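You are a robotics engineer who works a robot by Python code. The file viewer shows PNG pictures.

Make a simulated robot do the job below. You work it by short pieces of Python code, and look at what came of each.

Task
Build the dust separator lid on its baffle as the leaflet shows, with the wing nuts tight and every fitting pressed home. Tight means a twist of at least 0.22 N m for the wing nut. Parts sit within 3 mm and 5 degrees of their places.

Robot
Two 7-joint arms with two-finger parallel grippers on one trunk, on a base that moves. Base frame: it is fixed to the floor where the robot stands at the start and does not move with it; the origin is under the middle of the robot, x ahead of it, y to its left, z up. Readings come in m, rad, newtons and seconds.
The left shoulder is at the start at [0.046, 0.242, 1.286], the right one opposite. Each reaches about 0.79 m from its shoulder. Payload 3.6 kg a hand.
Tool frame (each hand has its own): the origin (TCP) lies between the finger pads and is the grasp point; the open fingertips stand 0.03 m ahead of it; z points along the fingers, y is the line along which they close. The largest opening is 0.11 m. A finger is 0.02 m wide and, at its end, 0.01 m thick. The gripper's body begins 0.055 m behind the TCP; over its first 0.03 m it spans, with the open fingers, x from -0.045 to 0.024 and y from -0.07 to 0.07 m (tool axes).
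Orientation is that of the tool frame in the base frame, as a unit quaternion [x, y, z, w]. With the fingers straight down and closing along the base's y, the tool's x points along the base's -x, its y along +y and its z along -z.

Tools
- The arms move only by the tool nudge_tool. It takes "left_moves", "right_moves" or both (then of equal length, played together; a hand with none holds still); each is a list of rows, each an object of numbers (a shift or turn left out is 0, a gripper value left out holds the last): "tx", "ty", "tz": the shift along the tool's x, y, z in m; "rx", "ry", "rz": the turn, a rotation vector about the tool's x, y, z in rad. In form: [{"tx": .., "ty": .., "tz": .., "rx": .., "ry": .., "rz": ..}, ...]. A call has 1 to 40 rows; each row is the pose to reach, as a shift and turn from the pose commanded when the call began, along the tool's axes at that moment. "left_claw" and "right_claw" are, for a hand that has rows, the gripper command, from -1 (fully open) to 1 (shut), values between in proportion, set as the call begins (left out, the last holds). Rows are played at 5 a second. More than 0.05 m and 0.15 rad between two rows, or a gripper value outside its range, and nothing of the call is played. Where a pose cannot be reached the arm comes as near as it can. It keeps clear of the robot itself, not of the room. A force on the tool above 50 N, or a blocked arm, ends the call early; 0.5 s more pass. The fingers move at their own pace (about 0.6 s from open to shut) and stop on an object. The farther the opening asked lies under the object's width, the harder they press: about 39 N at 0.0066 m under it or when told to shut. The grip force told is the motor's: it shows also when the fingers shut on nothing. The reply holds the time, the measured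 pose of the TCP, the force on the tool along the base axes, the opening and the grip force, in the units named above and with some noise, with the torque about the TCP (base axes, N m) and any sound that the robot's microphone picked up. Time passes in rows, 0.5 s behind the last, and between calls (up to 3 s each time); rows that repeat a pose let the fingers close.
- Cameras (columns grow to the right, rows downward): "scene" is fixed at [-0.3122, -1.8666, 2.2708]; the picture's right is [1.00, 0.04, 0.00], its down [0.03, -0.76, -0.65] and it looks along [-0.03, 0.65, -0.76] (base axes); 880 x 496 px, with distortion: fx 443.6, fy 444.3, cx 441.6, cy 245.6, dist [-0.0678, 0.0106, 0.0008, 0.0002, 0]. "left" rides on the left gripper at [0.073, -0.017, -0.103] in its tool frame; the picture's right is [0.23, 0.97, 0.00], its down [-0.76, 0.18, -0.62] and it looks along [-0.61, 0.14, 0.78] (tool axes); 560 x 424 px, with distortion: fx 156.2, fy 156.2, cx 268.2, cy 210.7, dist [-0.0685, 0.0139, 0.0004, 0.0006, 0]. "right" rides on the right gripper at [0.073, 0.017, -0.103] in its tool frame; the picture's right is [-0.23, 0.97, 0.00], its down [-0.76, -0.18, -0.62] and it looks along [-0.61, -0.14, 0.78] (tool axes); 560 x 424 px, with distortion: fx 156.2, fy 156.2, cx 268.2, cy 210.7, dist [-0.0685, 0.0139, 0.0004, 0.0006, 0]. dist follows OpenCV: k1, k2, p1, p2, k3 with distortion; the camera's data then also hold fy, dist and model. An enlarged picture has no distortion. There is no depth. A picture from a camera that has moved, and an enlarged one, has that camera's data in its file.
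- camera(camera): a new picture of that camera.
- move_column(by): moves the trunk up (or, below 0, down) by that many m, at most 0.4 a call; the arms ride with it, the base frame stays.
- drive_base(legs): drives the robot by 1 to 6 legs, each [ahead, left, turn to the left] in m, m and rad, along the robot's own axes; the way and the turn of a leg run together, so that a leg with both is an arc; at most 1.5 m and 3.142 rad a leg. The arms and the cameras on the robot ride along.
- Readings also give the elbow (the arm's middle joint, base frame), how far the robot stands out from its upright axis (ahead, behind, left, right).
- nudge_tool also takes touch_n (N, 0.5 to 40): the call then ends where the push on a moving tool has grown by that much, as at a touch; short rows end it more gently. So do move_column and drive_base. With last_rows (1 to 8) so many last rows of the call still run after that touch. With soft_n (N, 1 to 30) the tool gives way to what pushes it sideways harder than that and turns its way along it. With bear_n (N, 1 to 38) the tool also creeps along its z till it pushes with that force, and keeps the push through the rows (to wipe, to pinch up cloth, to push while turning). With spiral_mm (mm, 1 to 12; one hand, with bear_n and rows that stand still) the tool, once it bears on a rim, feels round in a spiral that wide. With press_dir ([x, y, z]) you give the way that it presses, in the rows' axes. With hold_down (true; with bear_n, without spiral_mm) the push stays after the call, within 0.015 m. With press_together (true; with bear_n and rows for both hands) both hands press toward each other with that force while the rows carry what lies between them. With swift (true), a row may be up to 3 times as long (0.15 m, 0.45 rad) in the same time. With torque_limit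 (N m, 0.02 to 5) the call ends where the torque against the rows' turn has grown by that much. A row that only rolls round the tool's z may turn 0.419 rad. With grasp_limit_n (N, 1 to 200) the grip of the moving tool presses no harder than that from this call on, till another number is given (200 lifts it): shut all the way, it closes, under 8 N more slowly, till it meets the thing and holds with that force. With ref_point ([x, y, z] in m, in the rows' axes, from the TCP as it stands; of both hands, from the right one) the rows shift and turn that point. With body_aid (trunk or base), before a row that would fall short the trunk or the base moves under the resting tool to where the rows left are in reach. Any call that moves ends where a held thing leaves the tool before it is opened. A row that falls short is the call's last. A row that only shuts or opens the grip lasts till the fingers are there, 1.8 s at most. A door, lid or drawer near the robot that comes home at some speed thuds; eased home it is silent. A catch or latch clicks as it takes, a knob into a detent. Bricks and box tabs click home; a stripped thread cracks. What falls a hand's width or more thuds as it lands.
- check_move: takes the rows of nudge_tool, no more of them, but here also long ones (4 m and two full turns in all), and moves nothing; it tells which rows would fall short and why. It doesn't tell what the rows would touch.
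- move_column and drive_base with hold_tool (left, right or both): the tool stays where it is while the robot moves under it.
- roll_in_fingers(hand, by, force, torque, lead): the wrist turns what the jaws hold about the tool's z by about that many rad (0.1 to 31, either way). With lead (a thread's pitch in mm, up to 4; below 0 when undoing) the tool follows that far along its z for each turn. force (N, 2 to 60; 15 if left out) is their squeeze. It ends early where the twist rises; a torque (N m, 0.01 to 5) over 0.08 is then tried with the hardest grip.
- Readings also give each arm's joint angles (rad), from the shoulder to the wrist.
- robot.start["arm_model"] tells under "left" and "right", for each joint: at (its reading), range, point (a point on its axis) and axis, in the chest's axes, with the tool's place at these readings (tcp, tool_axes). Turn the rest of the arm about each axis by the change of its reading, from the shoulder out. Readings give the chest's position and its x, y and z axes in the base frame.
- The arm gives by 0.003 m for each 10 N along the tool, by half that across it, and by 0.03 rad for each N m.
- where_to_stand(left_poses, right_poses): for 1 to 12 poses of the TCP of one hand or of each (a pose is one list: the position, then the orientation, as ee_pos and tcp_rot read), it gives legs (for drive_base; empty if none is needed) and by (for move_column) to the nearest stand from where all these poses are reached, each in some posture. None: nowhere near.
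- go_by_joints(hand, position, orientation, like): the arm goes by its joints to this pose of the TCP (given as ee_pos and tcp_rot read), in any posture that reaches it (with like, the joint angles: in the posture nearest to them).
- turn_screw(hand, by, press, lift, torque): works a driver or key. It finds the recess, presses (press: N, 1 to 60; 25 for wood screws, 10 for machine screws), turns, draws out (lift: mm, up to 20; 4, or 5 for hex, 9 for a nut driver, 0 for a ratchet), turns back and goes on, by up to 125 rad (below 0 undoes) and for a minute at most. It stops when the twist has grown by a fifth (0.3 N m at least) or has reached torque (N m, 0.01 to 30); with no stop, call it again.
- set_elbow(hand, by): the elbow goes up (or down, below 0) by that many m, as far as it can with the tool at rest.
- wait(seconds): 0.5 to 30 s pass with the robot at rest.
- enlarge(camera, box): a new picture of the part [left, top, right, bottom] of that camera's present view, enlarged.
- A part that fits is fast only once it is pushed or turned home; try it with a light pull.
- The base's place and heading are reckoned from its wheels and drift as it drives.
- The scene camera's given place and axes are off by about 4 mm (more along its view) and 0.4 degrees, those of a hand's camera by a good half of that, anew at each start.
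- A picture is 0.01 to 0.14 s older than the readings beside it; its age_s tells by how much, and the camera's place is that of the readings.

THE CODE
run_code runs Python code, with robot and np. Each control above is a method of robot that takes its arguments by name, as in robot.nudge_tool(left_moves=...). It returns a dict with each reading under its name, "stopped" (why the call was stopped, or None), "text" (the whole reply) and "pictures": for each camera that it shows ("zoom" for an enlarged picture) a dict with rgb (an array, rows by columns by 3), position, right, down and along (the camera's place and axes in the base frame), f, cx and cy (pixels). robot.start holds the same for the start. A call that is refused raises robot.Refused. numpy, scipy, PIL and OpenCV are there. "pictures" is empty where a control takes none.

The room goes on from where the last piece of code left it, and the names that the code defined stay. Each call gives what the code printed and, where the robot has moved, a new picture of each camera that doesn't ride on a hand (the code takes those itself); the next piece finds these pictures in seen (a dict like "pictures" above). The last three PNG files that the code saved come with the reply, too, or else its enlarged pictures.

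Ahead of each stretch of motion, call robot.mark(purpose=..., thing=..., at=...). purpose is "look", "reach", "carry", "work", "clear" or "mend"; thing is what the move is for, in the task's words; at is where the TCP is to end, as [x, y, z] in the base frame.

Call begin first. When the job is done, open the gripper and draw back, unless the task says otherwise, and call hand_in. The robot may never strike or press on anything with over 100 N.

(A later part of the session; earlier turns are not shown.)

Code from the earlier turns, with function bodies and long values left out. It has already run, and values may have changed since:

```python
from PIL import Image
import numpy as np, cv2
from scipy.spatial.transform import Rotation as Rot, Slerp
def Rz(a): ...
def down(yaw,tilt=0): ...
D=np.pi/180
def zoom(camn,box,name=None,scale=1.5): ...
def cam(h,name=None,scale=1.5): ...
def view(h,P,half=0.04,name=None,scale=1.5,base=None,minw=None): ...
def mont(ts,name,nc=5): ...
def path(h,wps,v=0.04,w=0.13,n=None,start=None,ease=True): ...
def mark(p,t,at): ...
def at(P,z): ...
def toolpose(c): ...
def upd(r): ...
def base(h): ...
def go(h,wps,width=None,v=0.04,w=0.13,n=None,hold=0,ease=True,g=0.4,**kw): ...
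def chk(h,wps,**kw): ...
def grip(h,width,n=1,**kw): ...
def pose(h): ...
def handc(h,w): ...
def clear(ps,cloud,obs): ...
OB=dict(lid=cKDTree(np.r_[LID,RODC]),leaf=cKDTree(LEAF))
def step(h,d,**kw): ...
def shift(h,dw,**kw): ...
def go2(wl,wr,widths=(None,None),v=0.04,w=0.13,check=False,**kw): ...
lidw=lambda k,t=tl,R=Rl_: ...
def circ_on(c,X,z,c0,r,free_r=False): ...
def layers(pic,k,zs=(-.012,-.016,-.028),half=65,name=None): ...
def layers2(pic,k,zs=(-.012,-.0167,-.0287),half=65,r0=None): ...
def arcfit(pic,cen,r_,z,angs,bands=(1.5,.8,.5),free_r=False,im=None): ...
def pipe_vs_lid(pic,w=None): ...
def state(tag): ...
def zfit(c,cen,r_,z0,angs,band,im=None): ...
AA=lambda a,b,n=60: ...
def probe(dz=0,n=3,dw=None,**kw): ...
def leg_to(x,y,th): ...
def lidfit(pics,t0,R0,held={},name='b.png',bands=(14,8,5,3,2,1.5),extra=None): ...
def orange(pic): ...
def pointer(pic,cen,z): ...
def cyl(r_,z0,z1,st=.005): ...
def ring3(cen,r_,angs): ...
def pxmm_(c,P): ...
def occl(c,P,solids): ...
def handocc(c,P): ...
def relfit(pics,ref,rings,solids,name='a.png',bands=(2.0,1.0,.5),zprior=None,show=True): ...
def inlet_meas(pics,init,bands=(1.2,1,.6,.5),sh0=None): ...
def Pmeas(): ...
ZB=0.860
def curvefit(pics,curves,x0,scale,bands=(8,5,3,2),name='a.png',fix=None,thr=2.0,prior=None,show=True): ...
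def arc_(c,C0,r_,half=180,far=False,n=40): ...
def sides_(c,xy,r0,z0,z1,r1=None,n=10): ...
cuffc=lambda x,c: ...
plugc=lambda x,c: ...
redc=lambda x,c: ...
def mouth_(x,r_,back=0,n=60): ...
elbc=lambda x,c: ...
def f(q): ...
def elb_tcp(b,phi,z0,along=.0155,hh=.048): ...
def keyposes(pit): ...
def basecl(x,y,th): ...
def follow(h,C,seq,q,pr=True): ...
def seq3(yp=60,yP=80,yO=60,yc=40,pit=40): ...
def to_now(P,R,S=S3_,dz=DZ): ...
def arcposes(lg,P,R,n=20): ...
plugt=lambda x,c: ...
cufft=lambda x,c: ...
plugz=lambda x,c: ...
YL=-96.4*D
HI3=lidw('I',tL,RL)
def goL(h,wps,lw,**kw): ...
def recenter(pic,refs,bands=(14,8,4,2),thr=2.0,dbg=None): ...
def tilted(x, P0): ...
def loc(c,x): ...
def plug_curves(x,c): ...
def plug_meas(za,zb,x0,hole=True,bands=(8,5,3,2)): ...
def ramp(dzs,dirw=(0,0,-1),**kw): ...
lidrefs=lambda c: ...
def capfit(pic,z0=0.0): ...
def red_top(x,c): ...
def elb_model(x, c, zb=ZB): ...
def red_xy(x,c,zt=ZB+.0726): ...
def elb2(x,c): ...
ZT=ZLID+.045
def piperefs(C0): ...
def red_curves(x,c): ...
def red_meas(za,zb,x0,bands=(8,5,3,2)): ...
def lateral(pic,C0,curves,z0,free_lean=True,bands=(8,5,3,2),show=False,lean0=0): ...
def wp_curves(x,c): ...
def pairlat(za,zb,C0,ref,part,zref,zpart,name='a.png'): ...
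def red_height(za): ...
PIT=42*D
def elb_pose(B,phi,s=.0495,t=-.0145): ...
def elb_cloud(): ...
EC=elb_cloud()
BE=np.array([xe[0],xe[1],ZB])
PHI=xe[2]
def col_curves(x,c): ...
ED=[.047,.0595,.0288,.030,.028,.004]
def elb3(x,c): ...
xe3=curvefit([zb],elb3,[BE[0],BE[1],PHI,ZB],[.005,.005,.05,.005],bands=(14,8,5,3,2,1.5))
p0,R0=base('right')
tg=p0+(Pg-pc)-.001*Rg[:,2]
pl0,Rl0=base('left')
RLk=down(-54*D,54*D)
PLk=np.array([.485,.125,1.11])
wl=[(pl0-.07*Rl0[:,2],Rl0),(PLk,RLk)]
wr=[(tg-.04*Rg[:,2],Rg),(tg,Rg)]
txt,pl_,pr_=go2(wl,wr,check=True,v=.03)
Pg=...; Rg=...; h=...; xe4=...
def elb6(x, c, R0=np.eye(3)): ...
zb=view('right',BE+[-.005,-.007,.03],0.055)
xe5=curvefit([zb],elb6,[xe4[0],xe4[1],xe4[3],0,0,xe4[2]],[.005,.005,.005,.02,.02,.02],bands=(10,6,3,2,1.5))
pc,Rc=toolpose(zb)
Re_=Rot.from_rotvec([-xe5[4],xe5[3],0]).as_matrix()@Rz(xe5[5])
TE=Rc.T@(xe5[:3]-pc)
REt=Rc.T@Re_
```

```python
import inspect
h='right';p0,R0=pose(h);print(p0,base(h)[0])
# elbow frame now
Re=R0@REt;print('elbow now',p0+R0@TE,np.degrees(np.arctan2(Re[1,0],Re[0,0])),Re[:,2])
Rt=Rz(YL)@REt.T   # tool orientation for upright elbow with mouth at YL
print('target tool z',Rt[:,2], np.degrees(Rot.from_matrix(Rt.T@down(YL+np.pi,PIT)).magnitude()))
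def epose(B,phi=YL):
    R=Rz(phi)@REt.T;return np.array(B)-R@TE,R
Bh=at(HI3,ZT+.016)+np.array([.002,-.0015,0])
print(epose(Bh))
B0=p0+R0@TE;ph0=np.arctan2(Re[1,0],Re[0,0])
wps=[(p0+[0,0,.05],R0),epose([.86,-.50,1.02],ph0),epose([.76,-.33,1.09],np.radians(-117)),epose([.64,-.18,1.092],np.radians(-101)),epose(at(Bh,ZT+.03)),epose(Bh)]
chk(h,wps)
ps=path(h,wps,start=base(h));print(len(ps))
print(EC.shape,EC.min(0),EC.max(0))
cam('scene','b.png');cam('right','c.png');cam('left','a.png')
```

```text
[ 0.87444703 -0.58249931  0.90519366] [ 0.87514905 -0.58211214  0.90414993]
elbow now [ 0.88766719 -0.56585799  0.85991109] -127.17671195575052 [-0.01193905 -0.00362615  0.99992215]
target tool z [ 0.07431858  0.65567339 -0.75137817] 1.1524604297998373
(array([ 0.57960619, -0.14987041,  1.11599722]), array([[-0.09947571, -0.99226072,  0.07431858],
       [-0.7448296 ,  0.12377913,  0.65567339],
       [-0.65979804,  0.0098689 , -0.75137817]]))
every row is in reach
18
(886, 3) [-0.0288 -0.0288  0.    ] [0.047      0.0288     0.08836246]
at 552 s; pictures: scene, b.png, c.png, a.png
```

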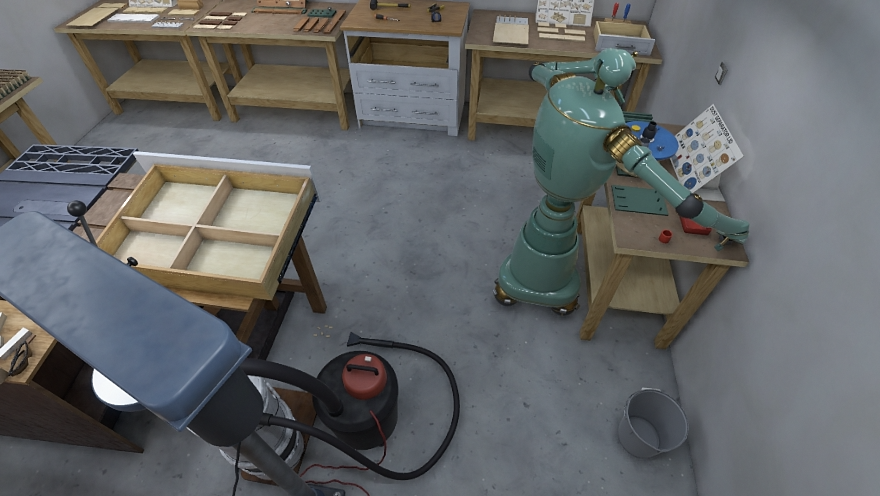

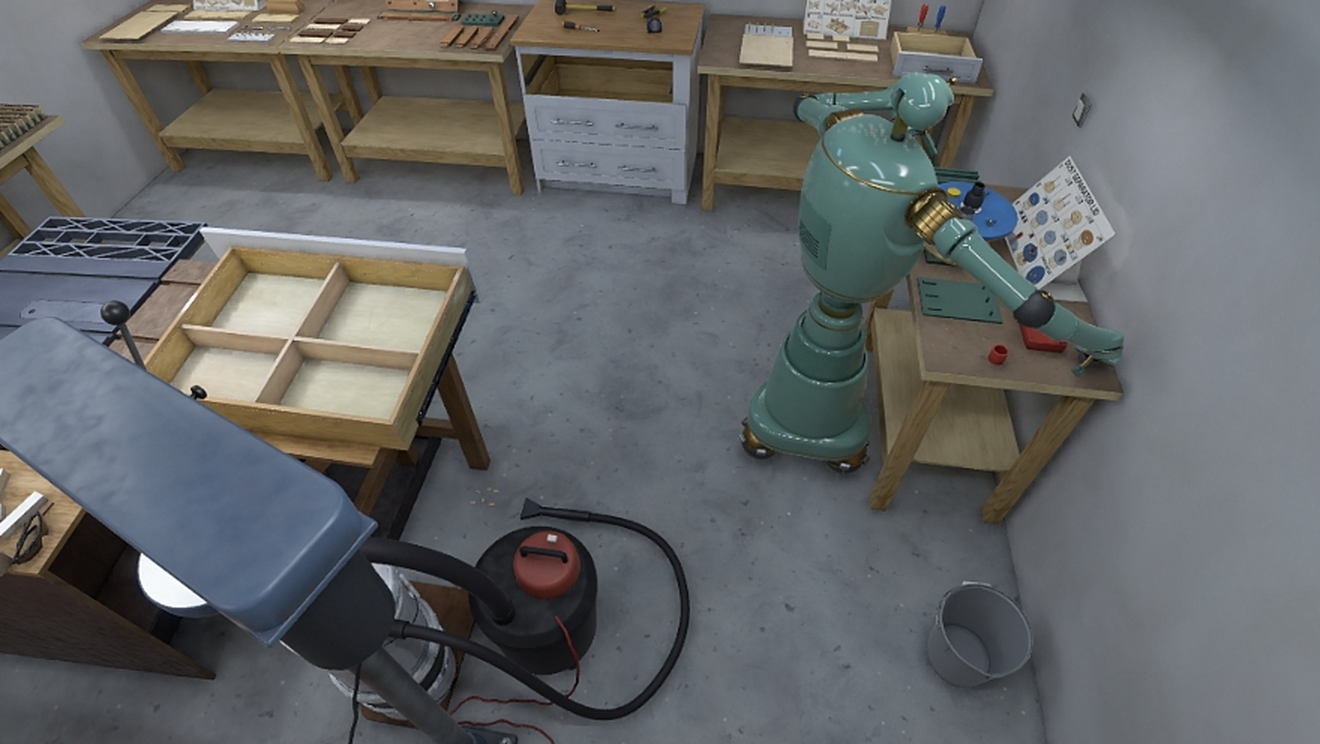

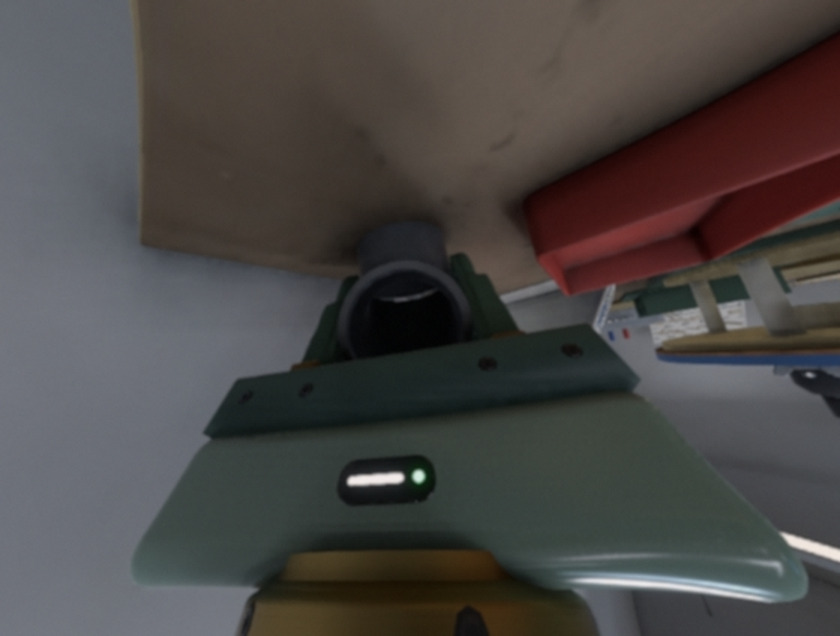

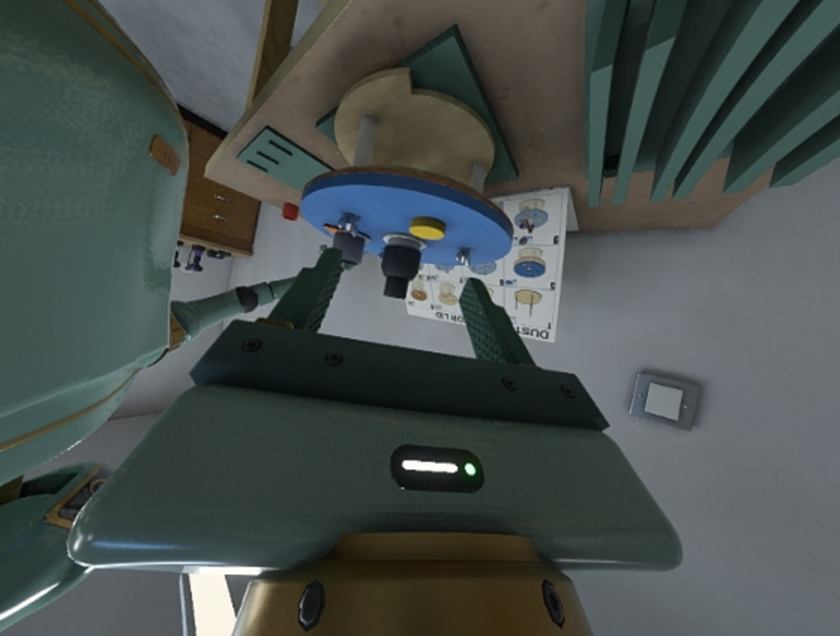

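```python
ECt=TE+EC@REt.T
obs={k:v for k,v in OB.items() if k not in('elbow',)}
print('hand',clear(ps[1:],handc(h,.057),obs))
print('elb',clear(ps[2:],ECt,obs))
for i,(p,R) in enumerate(ps): print(i,p.round(3),(p+R@TE).round(3),clear([(p,R)],np.r_[ECt,handc(h,.057)],{k:obs[k] for k in ['lid','leaf','nuts','wall','tray','red']}))
ps2=[epose(at(Bh,z)) for z in (1.05,1.04,1.026,1.015)]
print('seat hand',clear(ps2,handc(h,.075),obs));print('seat elb',clear(ps2,ECt,obs))
```

```text
hand {'lid': 0.069, 'leaf': 0.113, 'rack': 0.333, 'white': 0.07, 'nuts': 0.061, 'inlet': 0.033, 'wall': 0.023, 'plug': 0.152, 'red': 0.061, 'tray': 0.055, 'bench': 0.077}
elb {'lid': 0.035, 'leaf': 0.095, 'rack': 0.3, 'white': 0.042, 'nuts': 0.052, 'inlet': 0.016, 'wall': 0.05, 'plug': 0.118, 'red': 0.038, 'tray': 0.074, 'bench': 0.098}
0 [ 0.875 -0.582  0.928] [ 0.888 -0.566  0.883] {'lid': 0.378, 'leaf': 0.227, 'nuts': 0.415, 'wall': 0.022, 'tray': 0.028, 'red': 0.498}
1 [ 0.874 -0.582  0.966] [ 0.887 -0.565  0.921] {'lid': 0.379, 'leaf': 0.223, 'nuts': 0.414, 'wall': 0.023, 'tray': 0.051, 'red': 0.497}
2 [ 0.868 -0.568  1.003] [ 0.881 -0.551  0.958] {'lid': 0.37, 'leaf': 0.207, 'nuts': 0.403, 'wall': 0.029, 'tray': 0.074, 'red': 0.484}
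3 [ 0.859 -0.544  1.038] [ 0.872 -0.528  0.992] {'lid': 0.347, 'leaf': 0.181, 'nuts': 0.382, 'wall': 0.041, 'tray': 0.103, 'red': 0.461}
4 [ 0.848 -0.518  1.064] [ 0.861 -0.502  1.019] {'lid': 0.322, 'leaf': 0.156, 'nuts': 0.355, 'wall': 0.054, 'tray': 0.127, 'red': 0.437}
5 [ 0.835 -0.492  1.083] [ 0.847 -0.475  1.038] {'lid': 0.298, 'leaf': 0.132, 'nuts': 0.329, 'wall': 0.067, 'tray': 0.146, 'red': 0.41}
6 [ 0.819 -0.461  1.101] [ 0.83  -0.444  1.056] {'lid': 0.269, 'leaf': 0.11, 'nuts': 0.299, 'wall': 0.085, 'tray': 0.164, 'red': 0.377}
7 [ 0.8   -0.428  1.117] [ 0.811 -0.41   1.071] {'lid': 0.235, 'leaf': 0.096, 'nuts': 0.265, 'wall': 0.105, 'tray': 0.179, 'red': 0.342}
8 [ 0.779 -0.393  1.129] [ 0.789 -0.375  1.083] {'lid': 0.2, 'leaf': 0.095, 'nuts': 0.229, 'wall': 0.127, 'tray': 0.191, 'red': 0.305}
9 [ 0.758 -0.36   1.135] [ 0.768 -0.341  1.089] {'lid': 0.167, 'leaf': 0.106, 'nuts': 0.192, 'wall': 0.15, 'tray': 0.197, 'red': 0.268}
10 [ 0.737 -0.328  1.136] [ 0.746 -0.309  1.09 ] {'lid': 0.135, 'leaf': 0.125, 'nuts': 0.156, 'wall': 0.172, 'tray': 0.199, 'red': 0.23}
11 [ 0.714 -0.296  1.137] [ 0.722 -0.277  1.091] {'lid': 0.107, 'leaf': 0.147, 'nuts': 0.121, 'wall': 0.195, 'tray': 0.206, 'red': 0.192}
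12 [ 0.691 -0.264  1.137] [ 0.697 -0.245  1.092] {'lid': 0.087, 'leaf': 0.171, 'nuts': 0.09, 'wall': 0.219, 'tray': 0.219, 'red': 0.154}
13 [ 0.666 -0.234  1.137] [ 0.671 -0.214  1.092] {'lid': 0.081, 'leaf': 0.195, 'nuts': 0.068, 'wall': 0.245, 'tray': 0.237, 'red': 0.118}
14 [ 0.64  -0.204  1.137] [ 0.644 -0.184  1.092] {'lid': 0.068, 'leaf': 0.22, 'nuts': 0.061, 'wall': 0.272, 'tray': 0.26, 'red': 0.085}
15 [ 0.606 -0.172  1.136] [ 0.609 -0.152  1.091] {'lid': 0.061, 'leaf': 0.25, 'nuts': 0.06, 'wall': 0.307, 'tray': 0.29, 'red': 0.055}
16 [ 0.58  -0.15   1.131] [ 0.582 -0.129  1.085] {'lid': 0.043, 'leaf': 0.271, 'nuts': 0.063, 'wall': 0.334, 'tray': 0.303, 'red': 0.042}
17 [ 0.58  -0.15   1.116] [ 0.582 -0.129  1.07 ] {'lid': 0.035, 'leaf': 0.264, 'nuts': 0.052, 'wall': 0.335, 'tray': 0.291, 'red': 0.038}
seat hand {'lid': 0.021, 'leaf': 0.229, 'rack': 0.309, 'white': 0.054, 'nuts': 0.017, 'inlet': 0.01, 'wall': 0.335, 'plug': 0.134, 'red': 0.05, 'tray': 0.251, 'bench': 0.203}
seat elb {'lid': 0.006, 'leaf': 0.24, 'rack': 0.279, 'white': 0.031, 'nuts': 0.034, 'inlet': 0.002, 'wall': 0.391, 'plug': 0.107, 'red': 0.035, 'tray': 0.274, 'bench': 0.21}
at 552 s; pictures: none, as the robot has not moved
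```

```python
Bh=at(HI3,ZT+.013)+np.array([.002,-.0015,0])
wps=[(p0+[-.002,0,.05],R0),epose([.855,-.50,1.02],ph0),epose([.75,-.33,1.088],np.radians(-117)),epose([.635,-.18,1.088],np.radians(-101)),epose(at(Bh,ZT+.026)),epose(Bh)]
mark('carry','grey elbow',epose(Bh)[0])
r=goL(h,wps,0.11)
pl=cam('left','a.png');pr=cam('right','b.png')
za=view('left',at(HI3,ZT+.015),.06,'c.png')
```

```text
right t 555.6 p [ 0.5804 -0.1504  1.1137] z [ 0.075  0.659 -0.748] yaw 83.0 w 0.0566 grip 39.6 F [-0.9, 0.5, -0.1] M [-0.03, 0.02, -0.01] q [ 1.55  0.7  -1.44  2.32  1.51 -1.22  0.92]
at 556 s; pictures: scene, a.png, b.png, c.png
```

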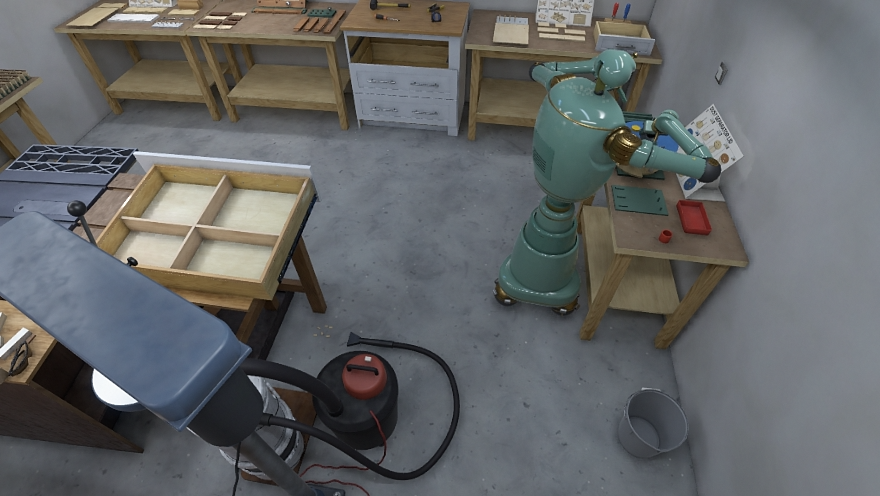

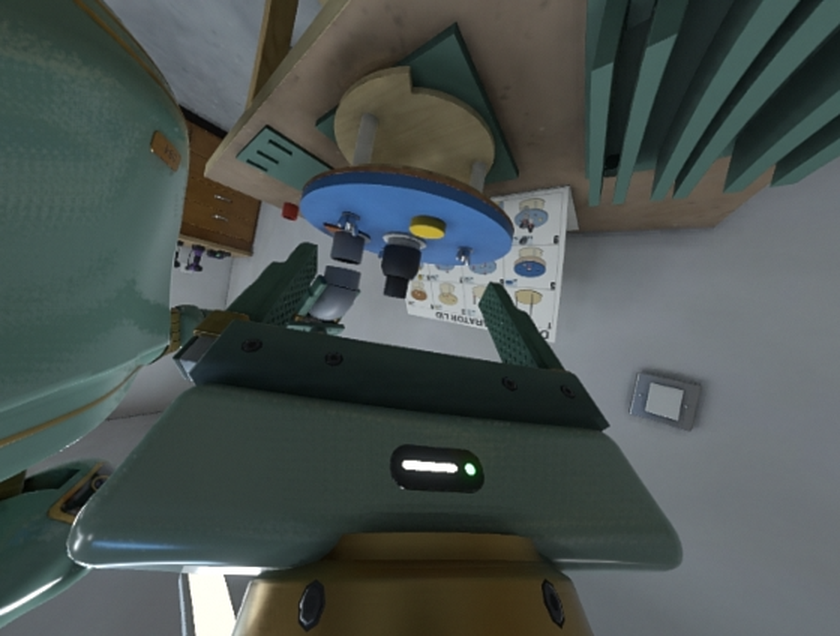

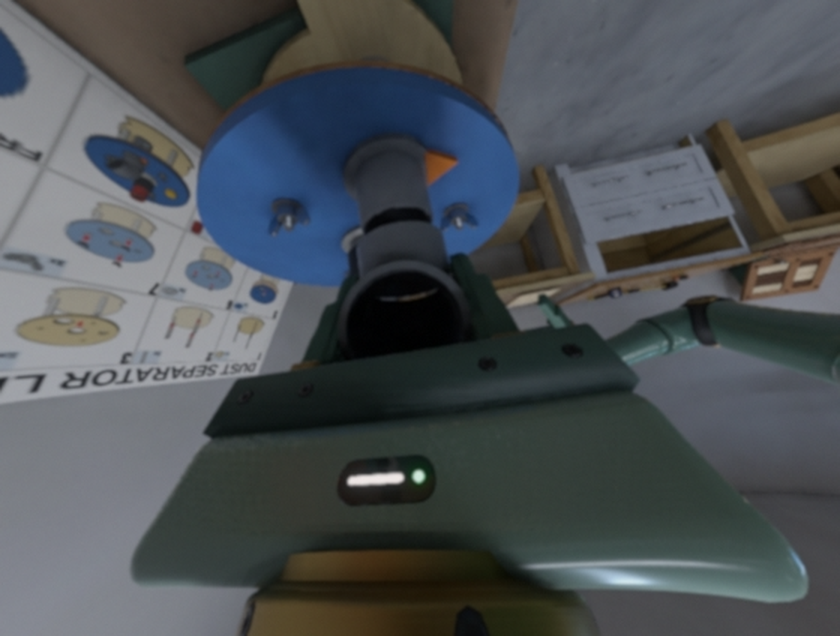

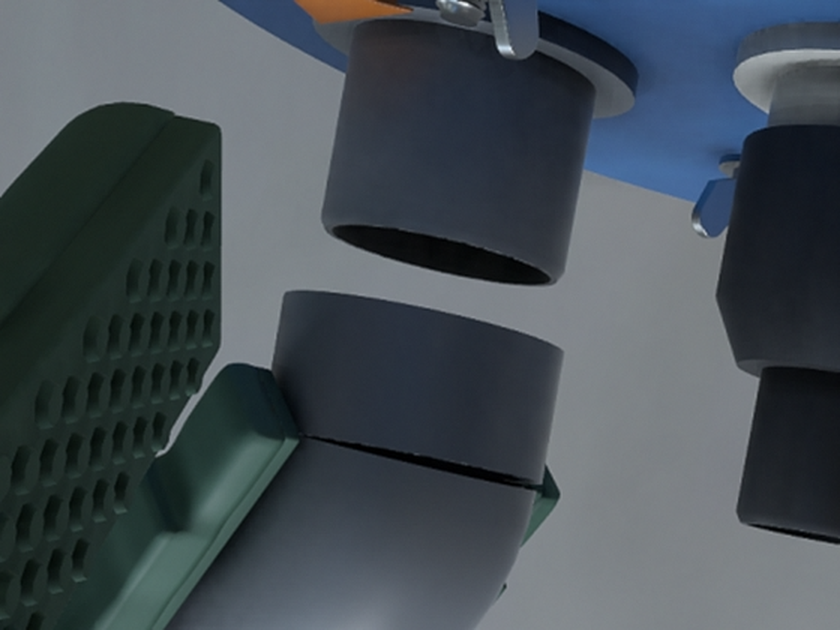

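```python
def in_curves(x,c):
    l=loc(c,x)
    if c['name']=='left': L=sides_(l,[0,0],.025,-.035,-.004,n=16)+[arc_(l,[0,0,0],.0225,70),arc_(l,[0,0,-.04],.033,60)[-14:]]
    else: L=[arc_(l,[0,0,-.04],.033,85)[:28],arc_(l,[0,0,-.04],.025,60),arc_(l,[0,0,0],.0225,55)]+sides_(l,[0,0],.025,-.03,-.004,n=10)
    return [tilted(x,P) for P in L]
def el_curves(x,c):
    l=loc(c,x)
    if c['name']=='left': L=sides_(l,[0,0],.0288,.002,.015,n=10)+[arc_(l,[0,0,0],.0288,75),arc_(l,[0,0,.03],.0288,60)]
    else: L=[arc_(l,[0,0,0],.0288,70)]+sides_(l,[0,0],.0288,.002,.018,n=8)
    return [tilted(x,P) for P in L]
zb=view('right',at(HI3,ZT-.005),.05,'b.png')
d,gap=pairlat(za,zb,HI3,in_curves,el_curves,ZT,ZT+.013)
```

```text
n 73 med px 0.24 [-0.0006, 1.0565, -0.001]
n 43 med px 0.13 [0.0007, 1.0691, -0.0103]
left dir -151 offset 1.28 mm dz 12.60 lean -0.53 (ref -0.06)
n 88 med px 0.22 [0.0028, 1.0539, 0.0]
n 53 med px 0.27 [0.0033, 1.0675, 0.0]
right dir -11 offset 0.51 mm dz 13.57 lean 0.00 (ref 0.00)
xy offset mm [-0.01 -2.65]
at 556 s; pictures: b.png, a.png
```

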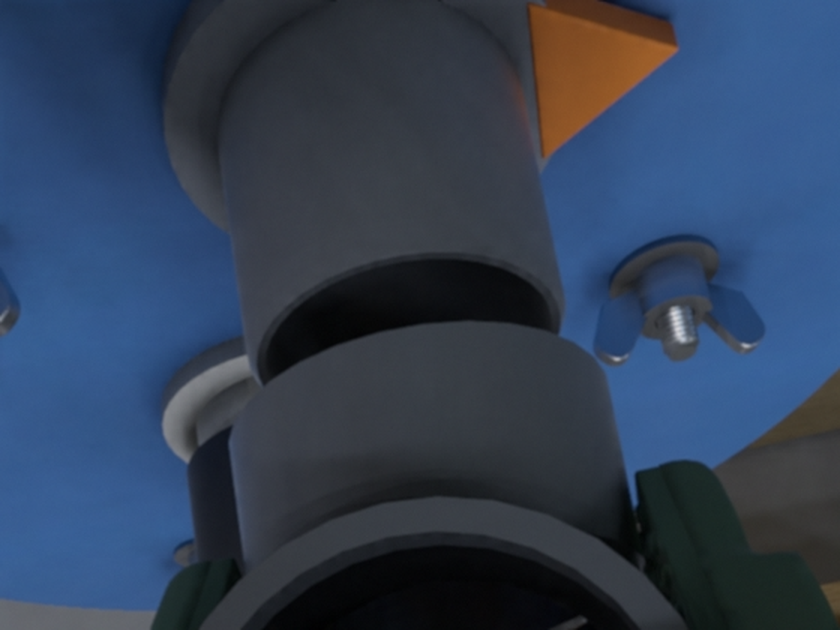

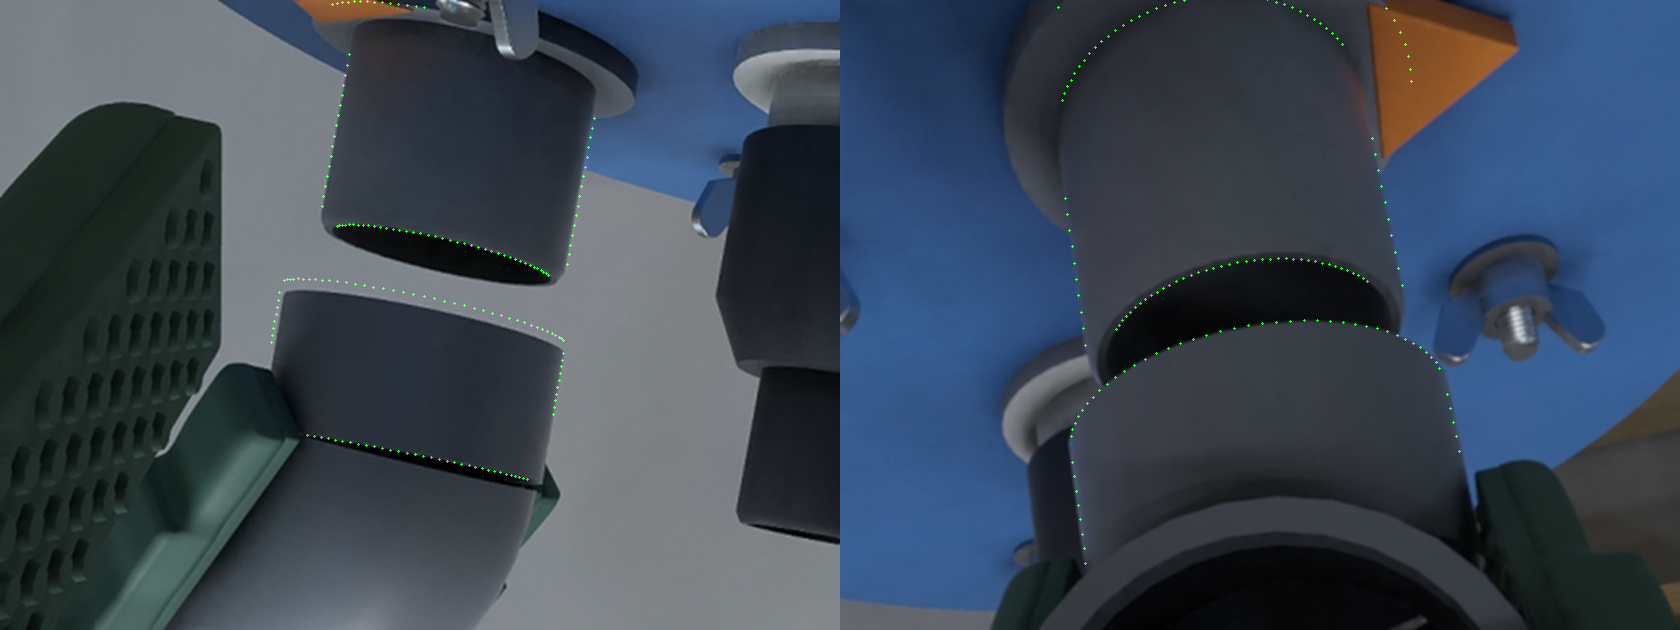

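```python
def el_curves(x,c):
    l=loc(c,x)
    if c['name']=='left': L=sides_(l,[0,0],.0288,.002,.015,n=10)+[arc_(l,[0,0,0],.0288,75),arc_(l,[0,0,.0278],.0288,60)]
    else: L=[arc_(l,[0,0,0],.0288,70)]+sides_(l,[0,0],.0288,.002,.018,n=8)
    return [tilted(x,P) for P in L]
d,gap=pairlat(za,zb,HI3,in_curves,el_curves,ZT+.002,ZT+.016)
# right camera alone, full 3D
xi=curvefit([zb],lambda x,c:in_curves(np.r_[x,0,0],c),[HI3[0]+.003,HI3[1],ZT],[.005]*3,name=None)
xe=curvefit([zb],lambda x,c:el_curves(np.r_[x,0,0],c),[HI3[0]+.003,HI3[1]-.002,ZT+.015],[.005]*3,name=None)
print((xe-xi)*1e3)
p,R=pose(h);print(p+R@TE,(R@REt)[:,2],np.degrees(np.arctan2((R@REt)[1,0],(R@REt)[0,0])))
```

```text
n 73 med px 0.25 [-0.0006, 1.0565, -0.0011]
n 84 med px 0.23 [0.0007, 1.0712, -0.014]
left dir -151 offset 1.25 mm dz 14.72 lean -0.74 (ref -0.06)
n 54 med px 0.45 [0.0017, 1.0548, 0.0]
n 17 med px 0.43 [0.0015, 1.0687, 0.0]
right dir -11 offset -0.13 mm dz 13.92 lean 0.00 (ref 0.00)
xy offset mm [-0.47 -1.73]
n 87 med px 0.22 [0.5827, -0.1289, 1.0545]
n 52 med px 0.04 [0.583, -0.1298, 1.0685]
[ 0.29283742 -0.82021121 13.99868703]
[ 0.58289797 -0.12951541  1.06832478] [-0.00313541 -0.00416286  0.99998642] -96.24523144161437
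at 556 s; pictures: a.png
```

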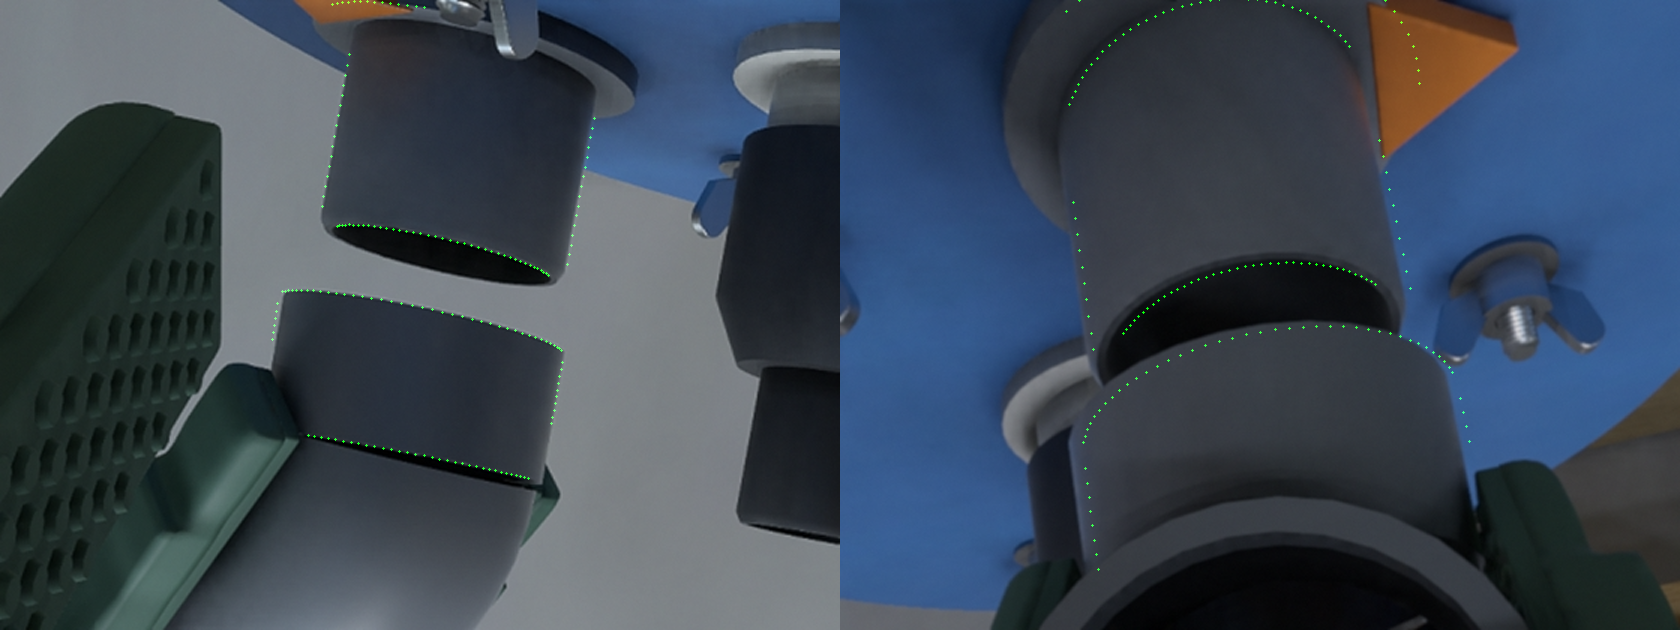

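```python
pb,Rb=base(h);Bc=pb+Rb@TE
Rn=Rot.from_rotvec([.006,-.007,0]).as_matrix()@Rb
print((Rn@REt)[:,2])
Bn=Bc+[0,.0023,-.0115]
mark('carry','grey elbow',Bn-Rn@TE-[0,0,.031])
r=go(h,[(Bn-Rn@TE,Rn)],v=.005,g=0,touch_n=4)
za=view('left',at(HI3,ZT+.005),.05);zb=view('right',at(HI3,ZT-.01),.05)
def lat2(za,zb,g):
    out=[];ims=[]
    for pic,C0,z0 in ((za,HI3,ZT+.002),(zb,HI3+[.0028,-.001,0],ZT)):
        fl=pic['name']=='left'
        xa,n=lateral(pic,C0,in_curves,z0,fl,show=True,bands=(12,8,4,2));i1=curvefit.ims[0]
        xb,n=lateral(pic,C0+xa[0]*n,el_curves,xa[1]+g,fl,show=True,bands=(12,8,4,2));ims.append(np.maximum(i1,curvefit.ims[0]))
        print(pic['name'],'off %.2f dz %.2f lean %.2f ref %.2f'%(xb[0]*1e3,(xb[1]-xa[1])*1e3,np.degrees(xb[2]),np.degrees(xa[2])));out.append((n[:2],xb[0]))
    print('xy',np.linalg.solve(np.array([o_[0] for o_ in out]),[o_[1] for o_ in out])*1e3);mont(ims,'a.png',2)
lat2(za,zb,.003)
```

```text
[-0.00825533 -0.00766398  0.99993655]
right t 556.7 p [ 0.5799 -0.1473  1.1023] z [ 0.076  0.66  -0.748] yaw 82.9 w 0.0566 grip 38.8 F [0.1, -0.2, -0.9] M [0.01, 0.0, 0.02] q [ 1.52  0.7  -1.45  2.31  1.47 -1.21  0.92]
n 81 med px 0.40 [-0.0009, 1.0583, -0.0135]
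n 62 med px 0.74 [-0.0002, 1.0611, 0.0458]
left off -0.19 dz 2.71 lean 2.63 ref -0.77
n 89 med px 0.48 [-0.0002, 1.0535, 0.0]
n 52 med px 0.25 [-0.0005, 1.0575, 0.0]
right off -0.53 dz 4.01 lean 0.00 ref 0.00
xy [-0.32204718  0.98548088]
at 557 s; pictures: scene, a.png
```

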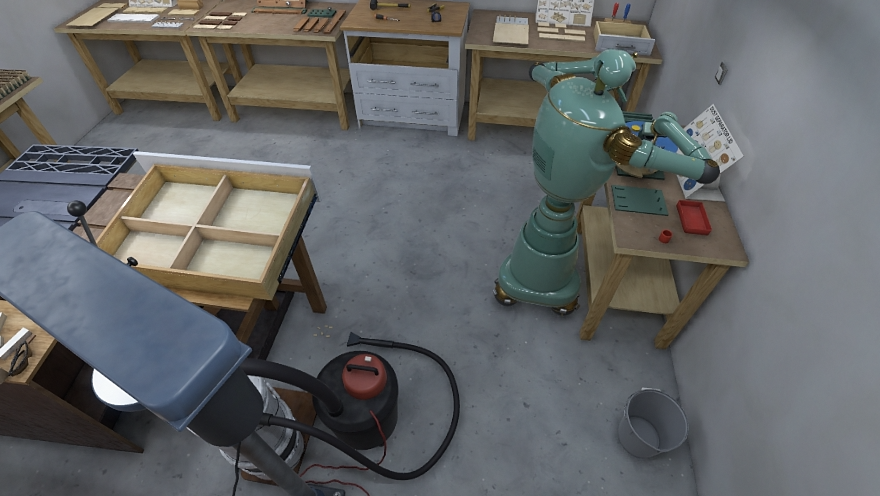

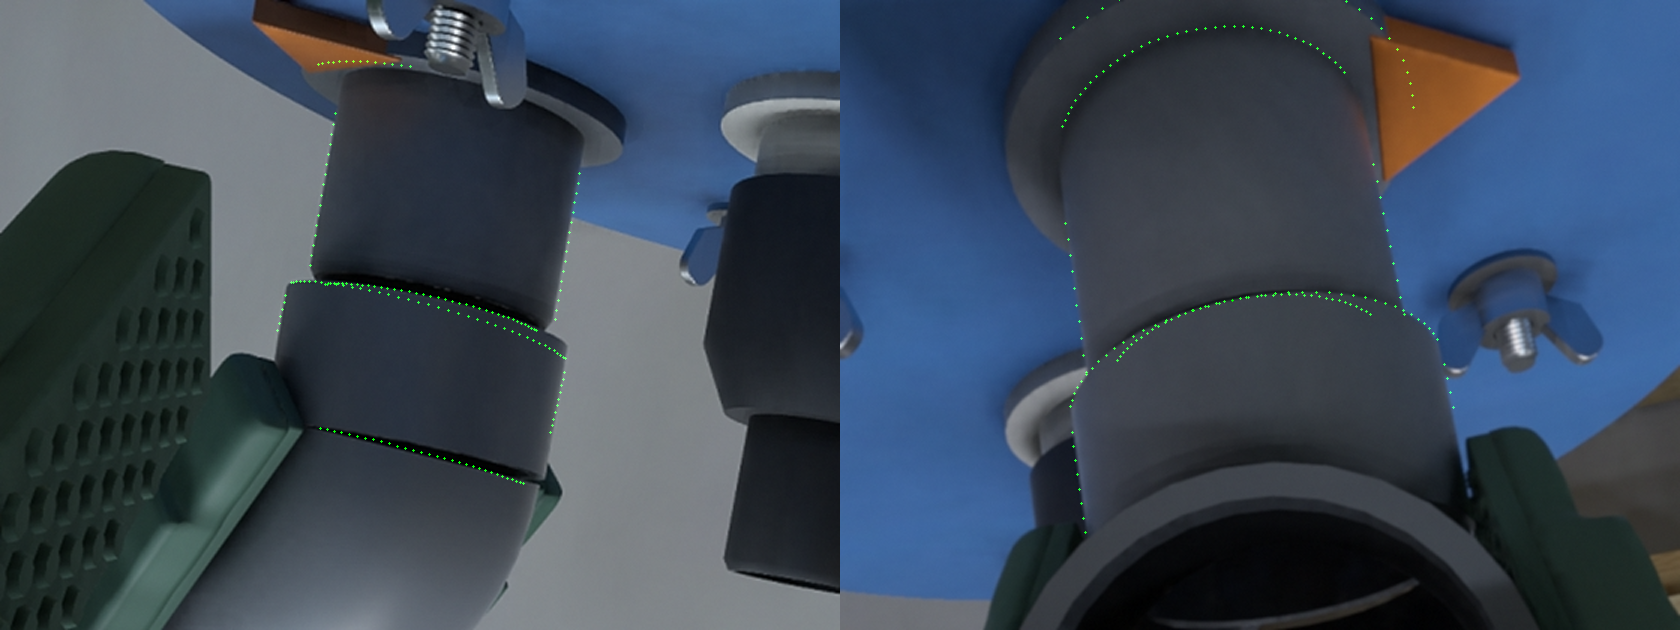

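```python
mark('work','grey elbow',pose(h)[0]-[0,0,.031])
zE0=pose(h)[0][2]-.0033   # TCP z at which the socket's rim is level with the inlet top
r=shift(h,[.0002,-.0003,-.026],v=.004,touch_n=5,hold=2)
print([l for l in r['text'].split('\n') if 'heard' in l],r['stopped'],r.get('right_mean force'),'depth',(zE0-pose(h)[0][2])*1e3)
za=view('left',at(HI3,ZT-.01),.05,'a.png')
```

```text
right t 558.9 p [ 0.5809 -0.1484  1.0759] z [ 0.075  0.659 -0.748] yaw 83.0 w 0.0566 grip 39.7 F [-1.1, -2.0, -0.6] M [-0.01, 0.02, 0.02] q [ 1.45  0.7  -1.47  2.3   1.38 -1.18  0.9 ]
[] None [-0.99, -1.03, -0.4] depth 23.092663333059036
at 559 s; pictures: scene, a.png
```

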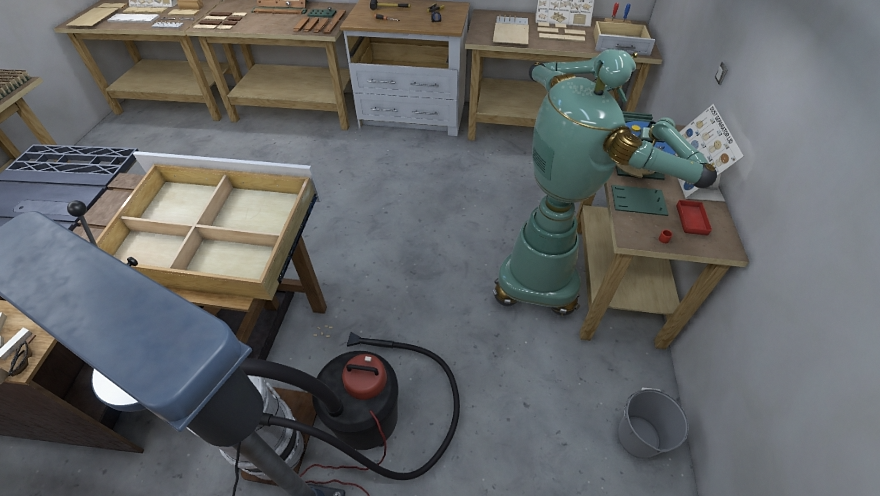

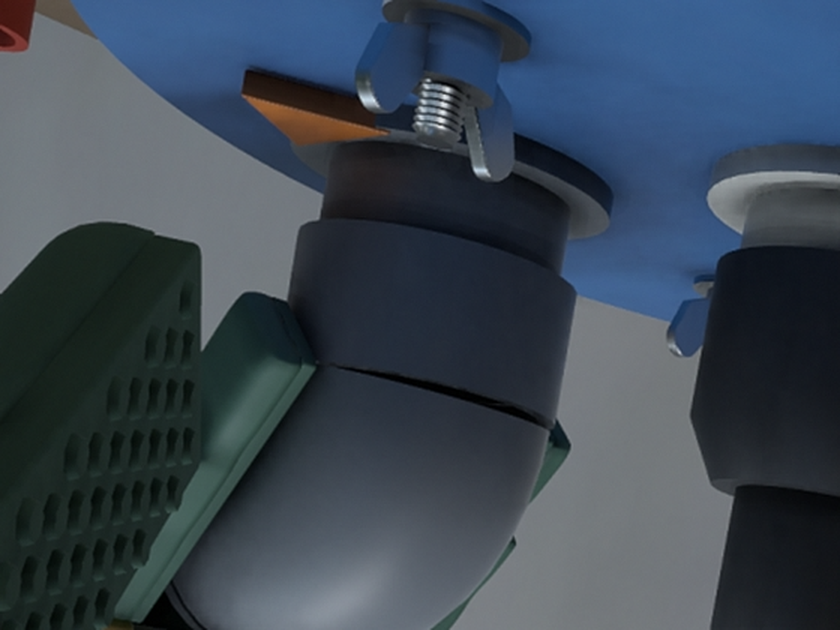

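```python
pr=cam('right','a.png')
p,R=pose(h);Re=R@REt;print('heading',np.degrees(np.arctan2(Re[1,0],Re[0,0])),'YL',np.degrees(YL))
z1=zoom('right',[30,40,150,131],'b.png')
z2=view('right',at(HI3,1.06),.07,'c.png')
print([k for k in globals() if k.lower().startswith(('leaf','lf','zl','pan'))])
```

```text
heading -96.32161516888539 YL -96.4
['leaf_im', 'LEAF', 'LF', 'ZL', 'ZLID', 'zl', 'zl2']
at 559 s; pictures: a.png, b.png, c.png
```

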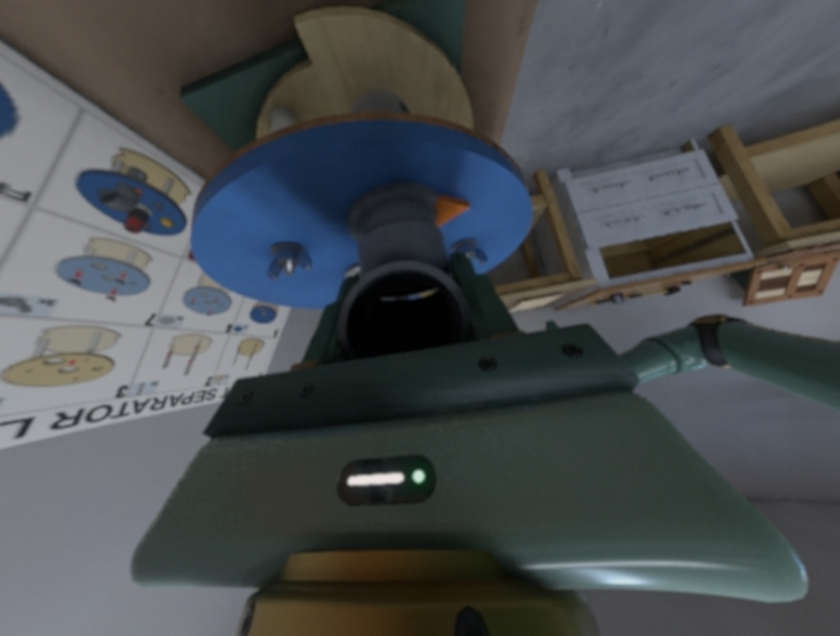

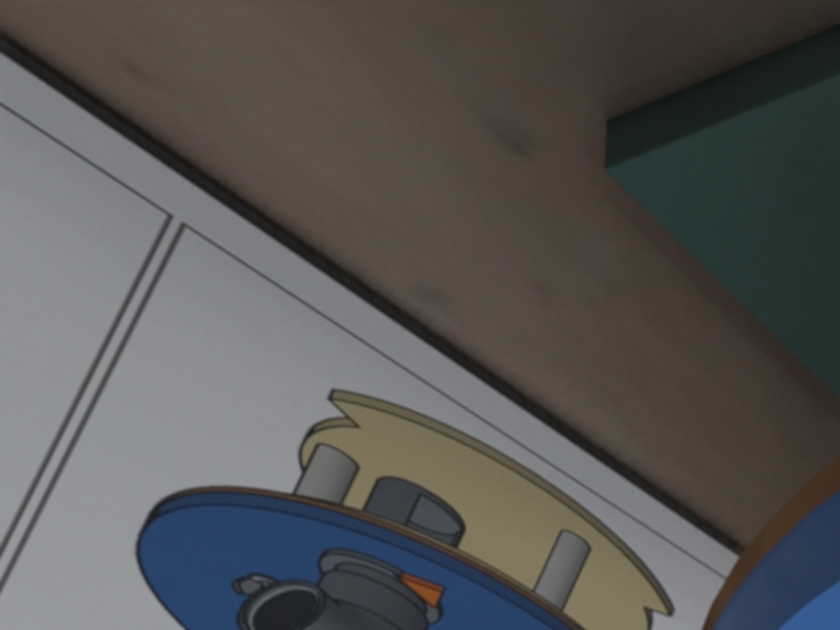

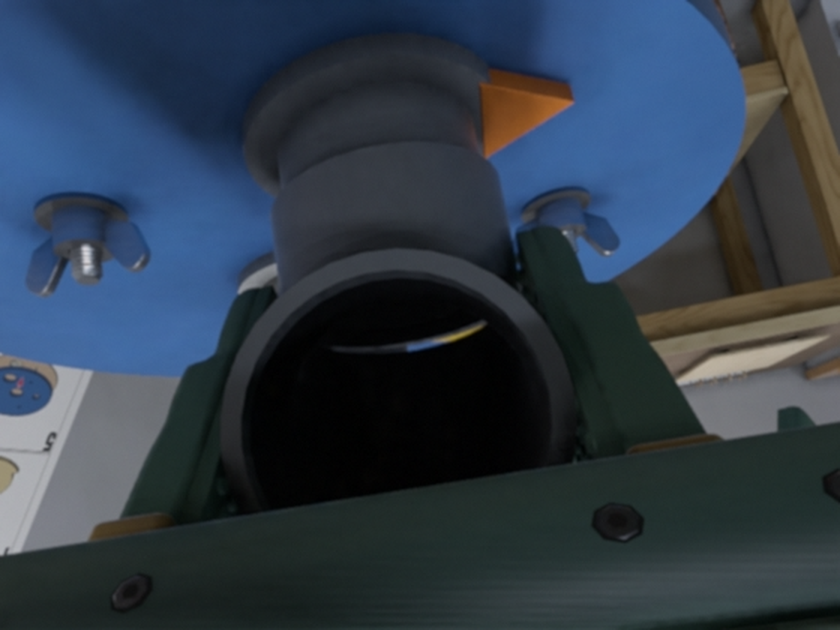

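```python
r=ramp([1,2,3,3.6,4.2,4.8,5.3,5.8,5.8,5.8],dirw=(-.035,-.035,-1));print('depth',(zE0-pose(h)[0][2])*1e3)
```

```text
t 561.0 p [0.5799, -0.1481, 1.072] F [0.11, -0.66, 2.44] [-1.1, -1.3, 2.4] M [0.07, -0.05, 0.01] [] None
depth 27.098019473864365
at 561 s; pictures: scene
```

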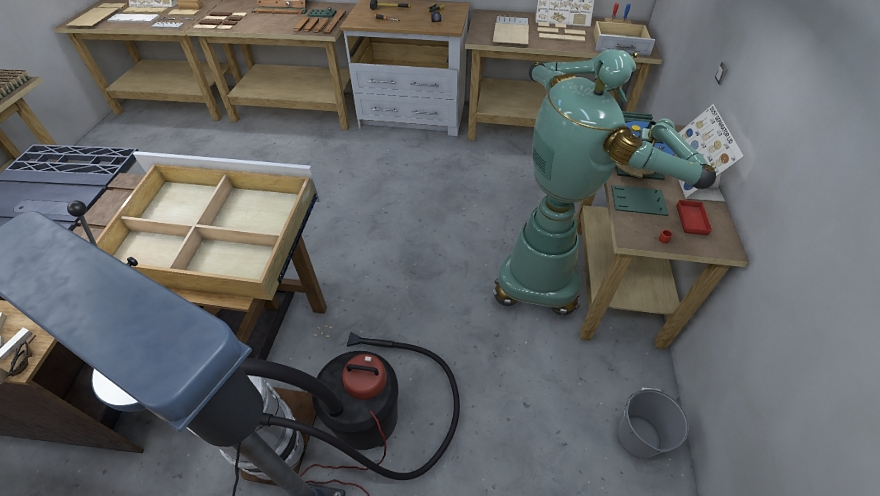

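```python
r=ramp([.5,1,1.5,2,2.5,2.5,2.5]);print('depth',(zE0-pose(h)[0][2])*1e3)
```

```text
t 562.5 p [0.5798, -0.1485, 1.072] F [-0.77, -3.06, 8.02] [-0.3, -1.7, 7.0] M [0.09, -0.08, 0.0] ['heard: snap'] None
depth 27.477884124578857
at 563 s; pictures: scene
```

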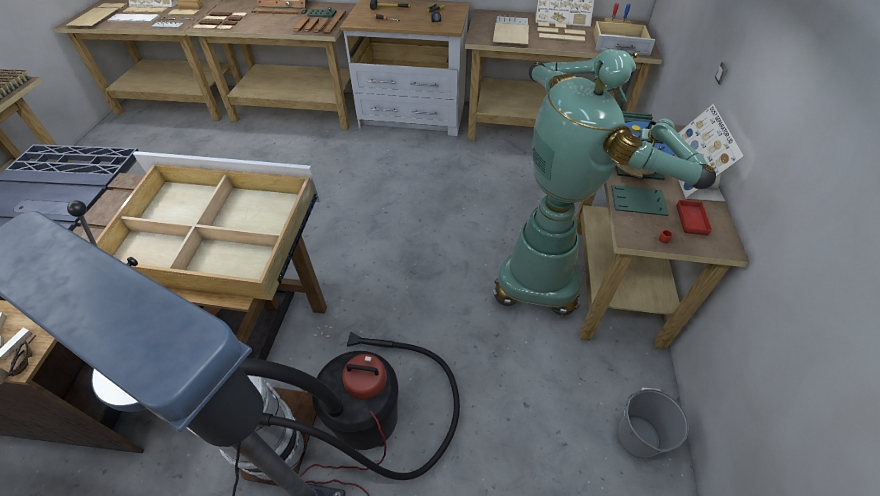

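```python
def el_height(show='a.png'):
    za=view('left',at(HI3,ZT-.02),.04)
    xa,n=lateral(za,HI3,lambda x,c:[tilted(x,P) for P in sides_(loc(c,x),[0,0],.025,-.037,-.031,n=6)+[arc_(loc(c,x),[0,0,-.04],.033,85)[:20],arc_(loc(c,x),[0,0,-.045],.033,85)[:14],arc_(loc(c,x),[0,0,-.04],.025,60)[-14:]]],ZT+.002,False,show=True);i1=curvefit.ims[0]
    xb,n=lateral(za,HI3,el_curves,xa[1]-.0277,True,show=True,bands=(10,6,3,2));Image.fromarray(np.maximum(i1,curvefit.ims[0])).save(show)
    print('lateral %.2f'%((xb[0]-xa[0])*1e3),'depth on pipe %.2f mm'%((xa[1]-xb[1])*1e3),'lean %.2f'%np.degrees(xb[2]),'z',xa[1],xb[1])
el_height()
```

```text
n 57 med px 0.19 [-0.0003, 1.0565, 0.0]
n 87 med px 0.37 [-0.0004, 1.0288, -0.0078]
lateral -0.07 depth on pipe 27.69 mm lean -0.45 z 1.0565144016032533 1.028826517841488
at 563 s; pictures: a.png
```

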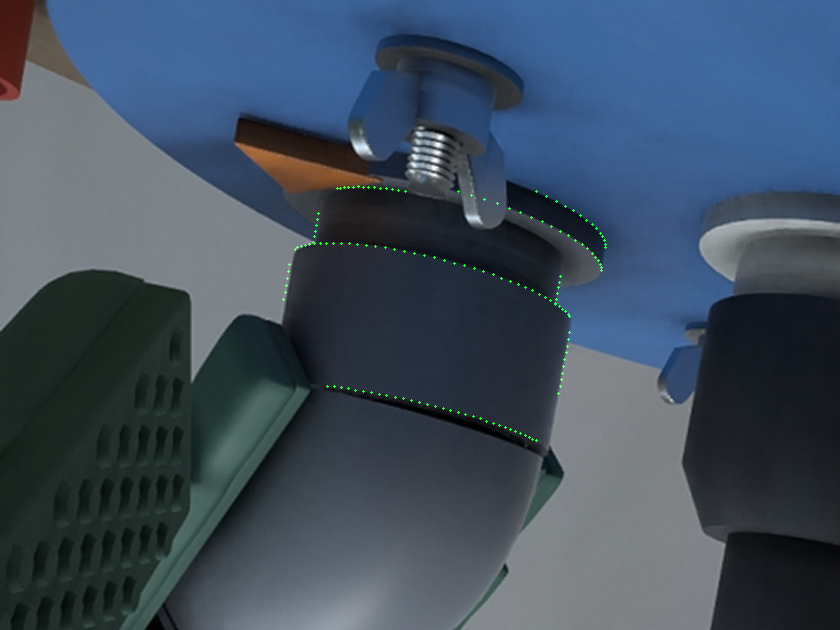

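```python
r=ramp([-1,-2,-3,-3.8,-4.5,-4.5,-4.5,-4.5]);print('depth',(zE0-pose(h)[0][2])*1e3);el_height()
```

```text
t 564.2 p [0.5803, -0.1478, 1.0722] F [-1.03, -0.29, -1.34] [-0.4, -0.6, -1.3] M [-0.05, 0.05, -0.01] ['heard: pop'] None
depth 26.863490961952728
n 58 med px 0.23 [-0.0007, 1.0564, 0.0]
n 88 med px 0.37 [-0.0008, 1.0289, -0.0119]
lateral -0.14 depth on pipe 27.51 mm lean -0.68 z 1.0563985997838705 1.0288924397571828
at 564 s; pictures: scene, a.png
```

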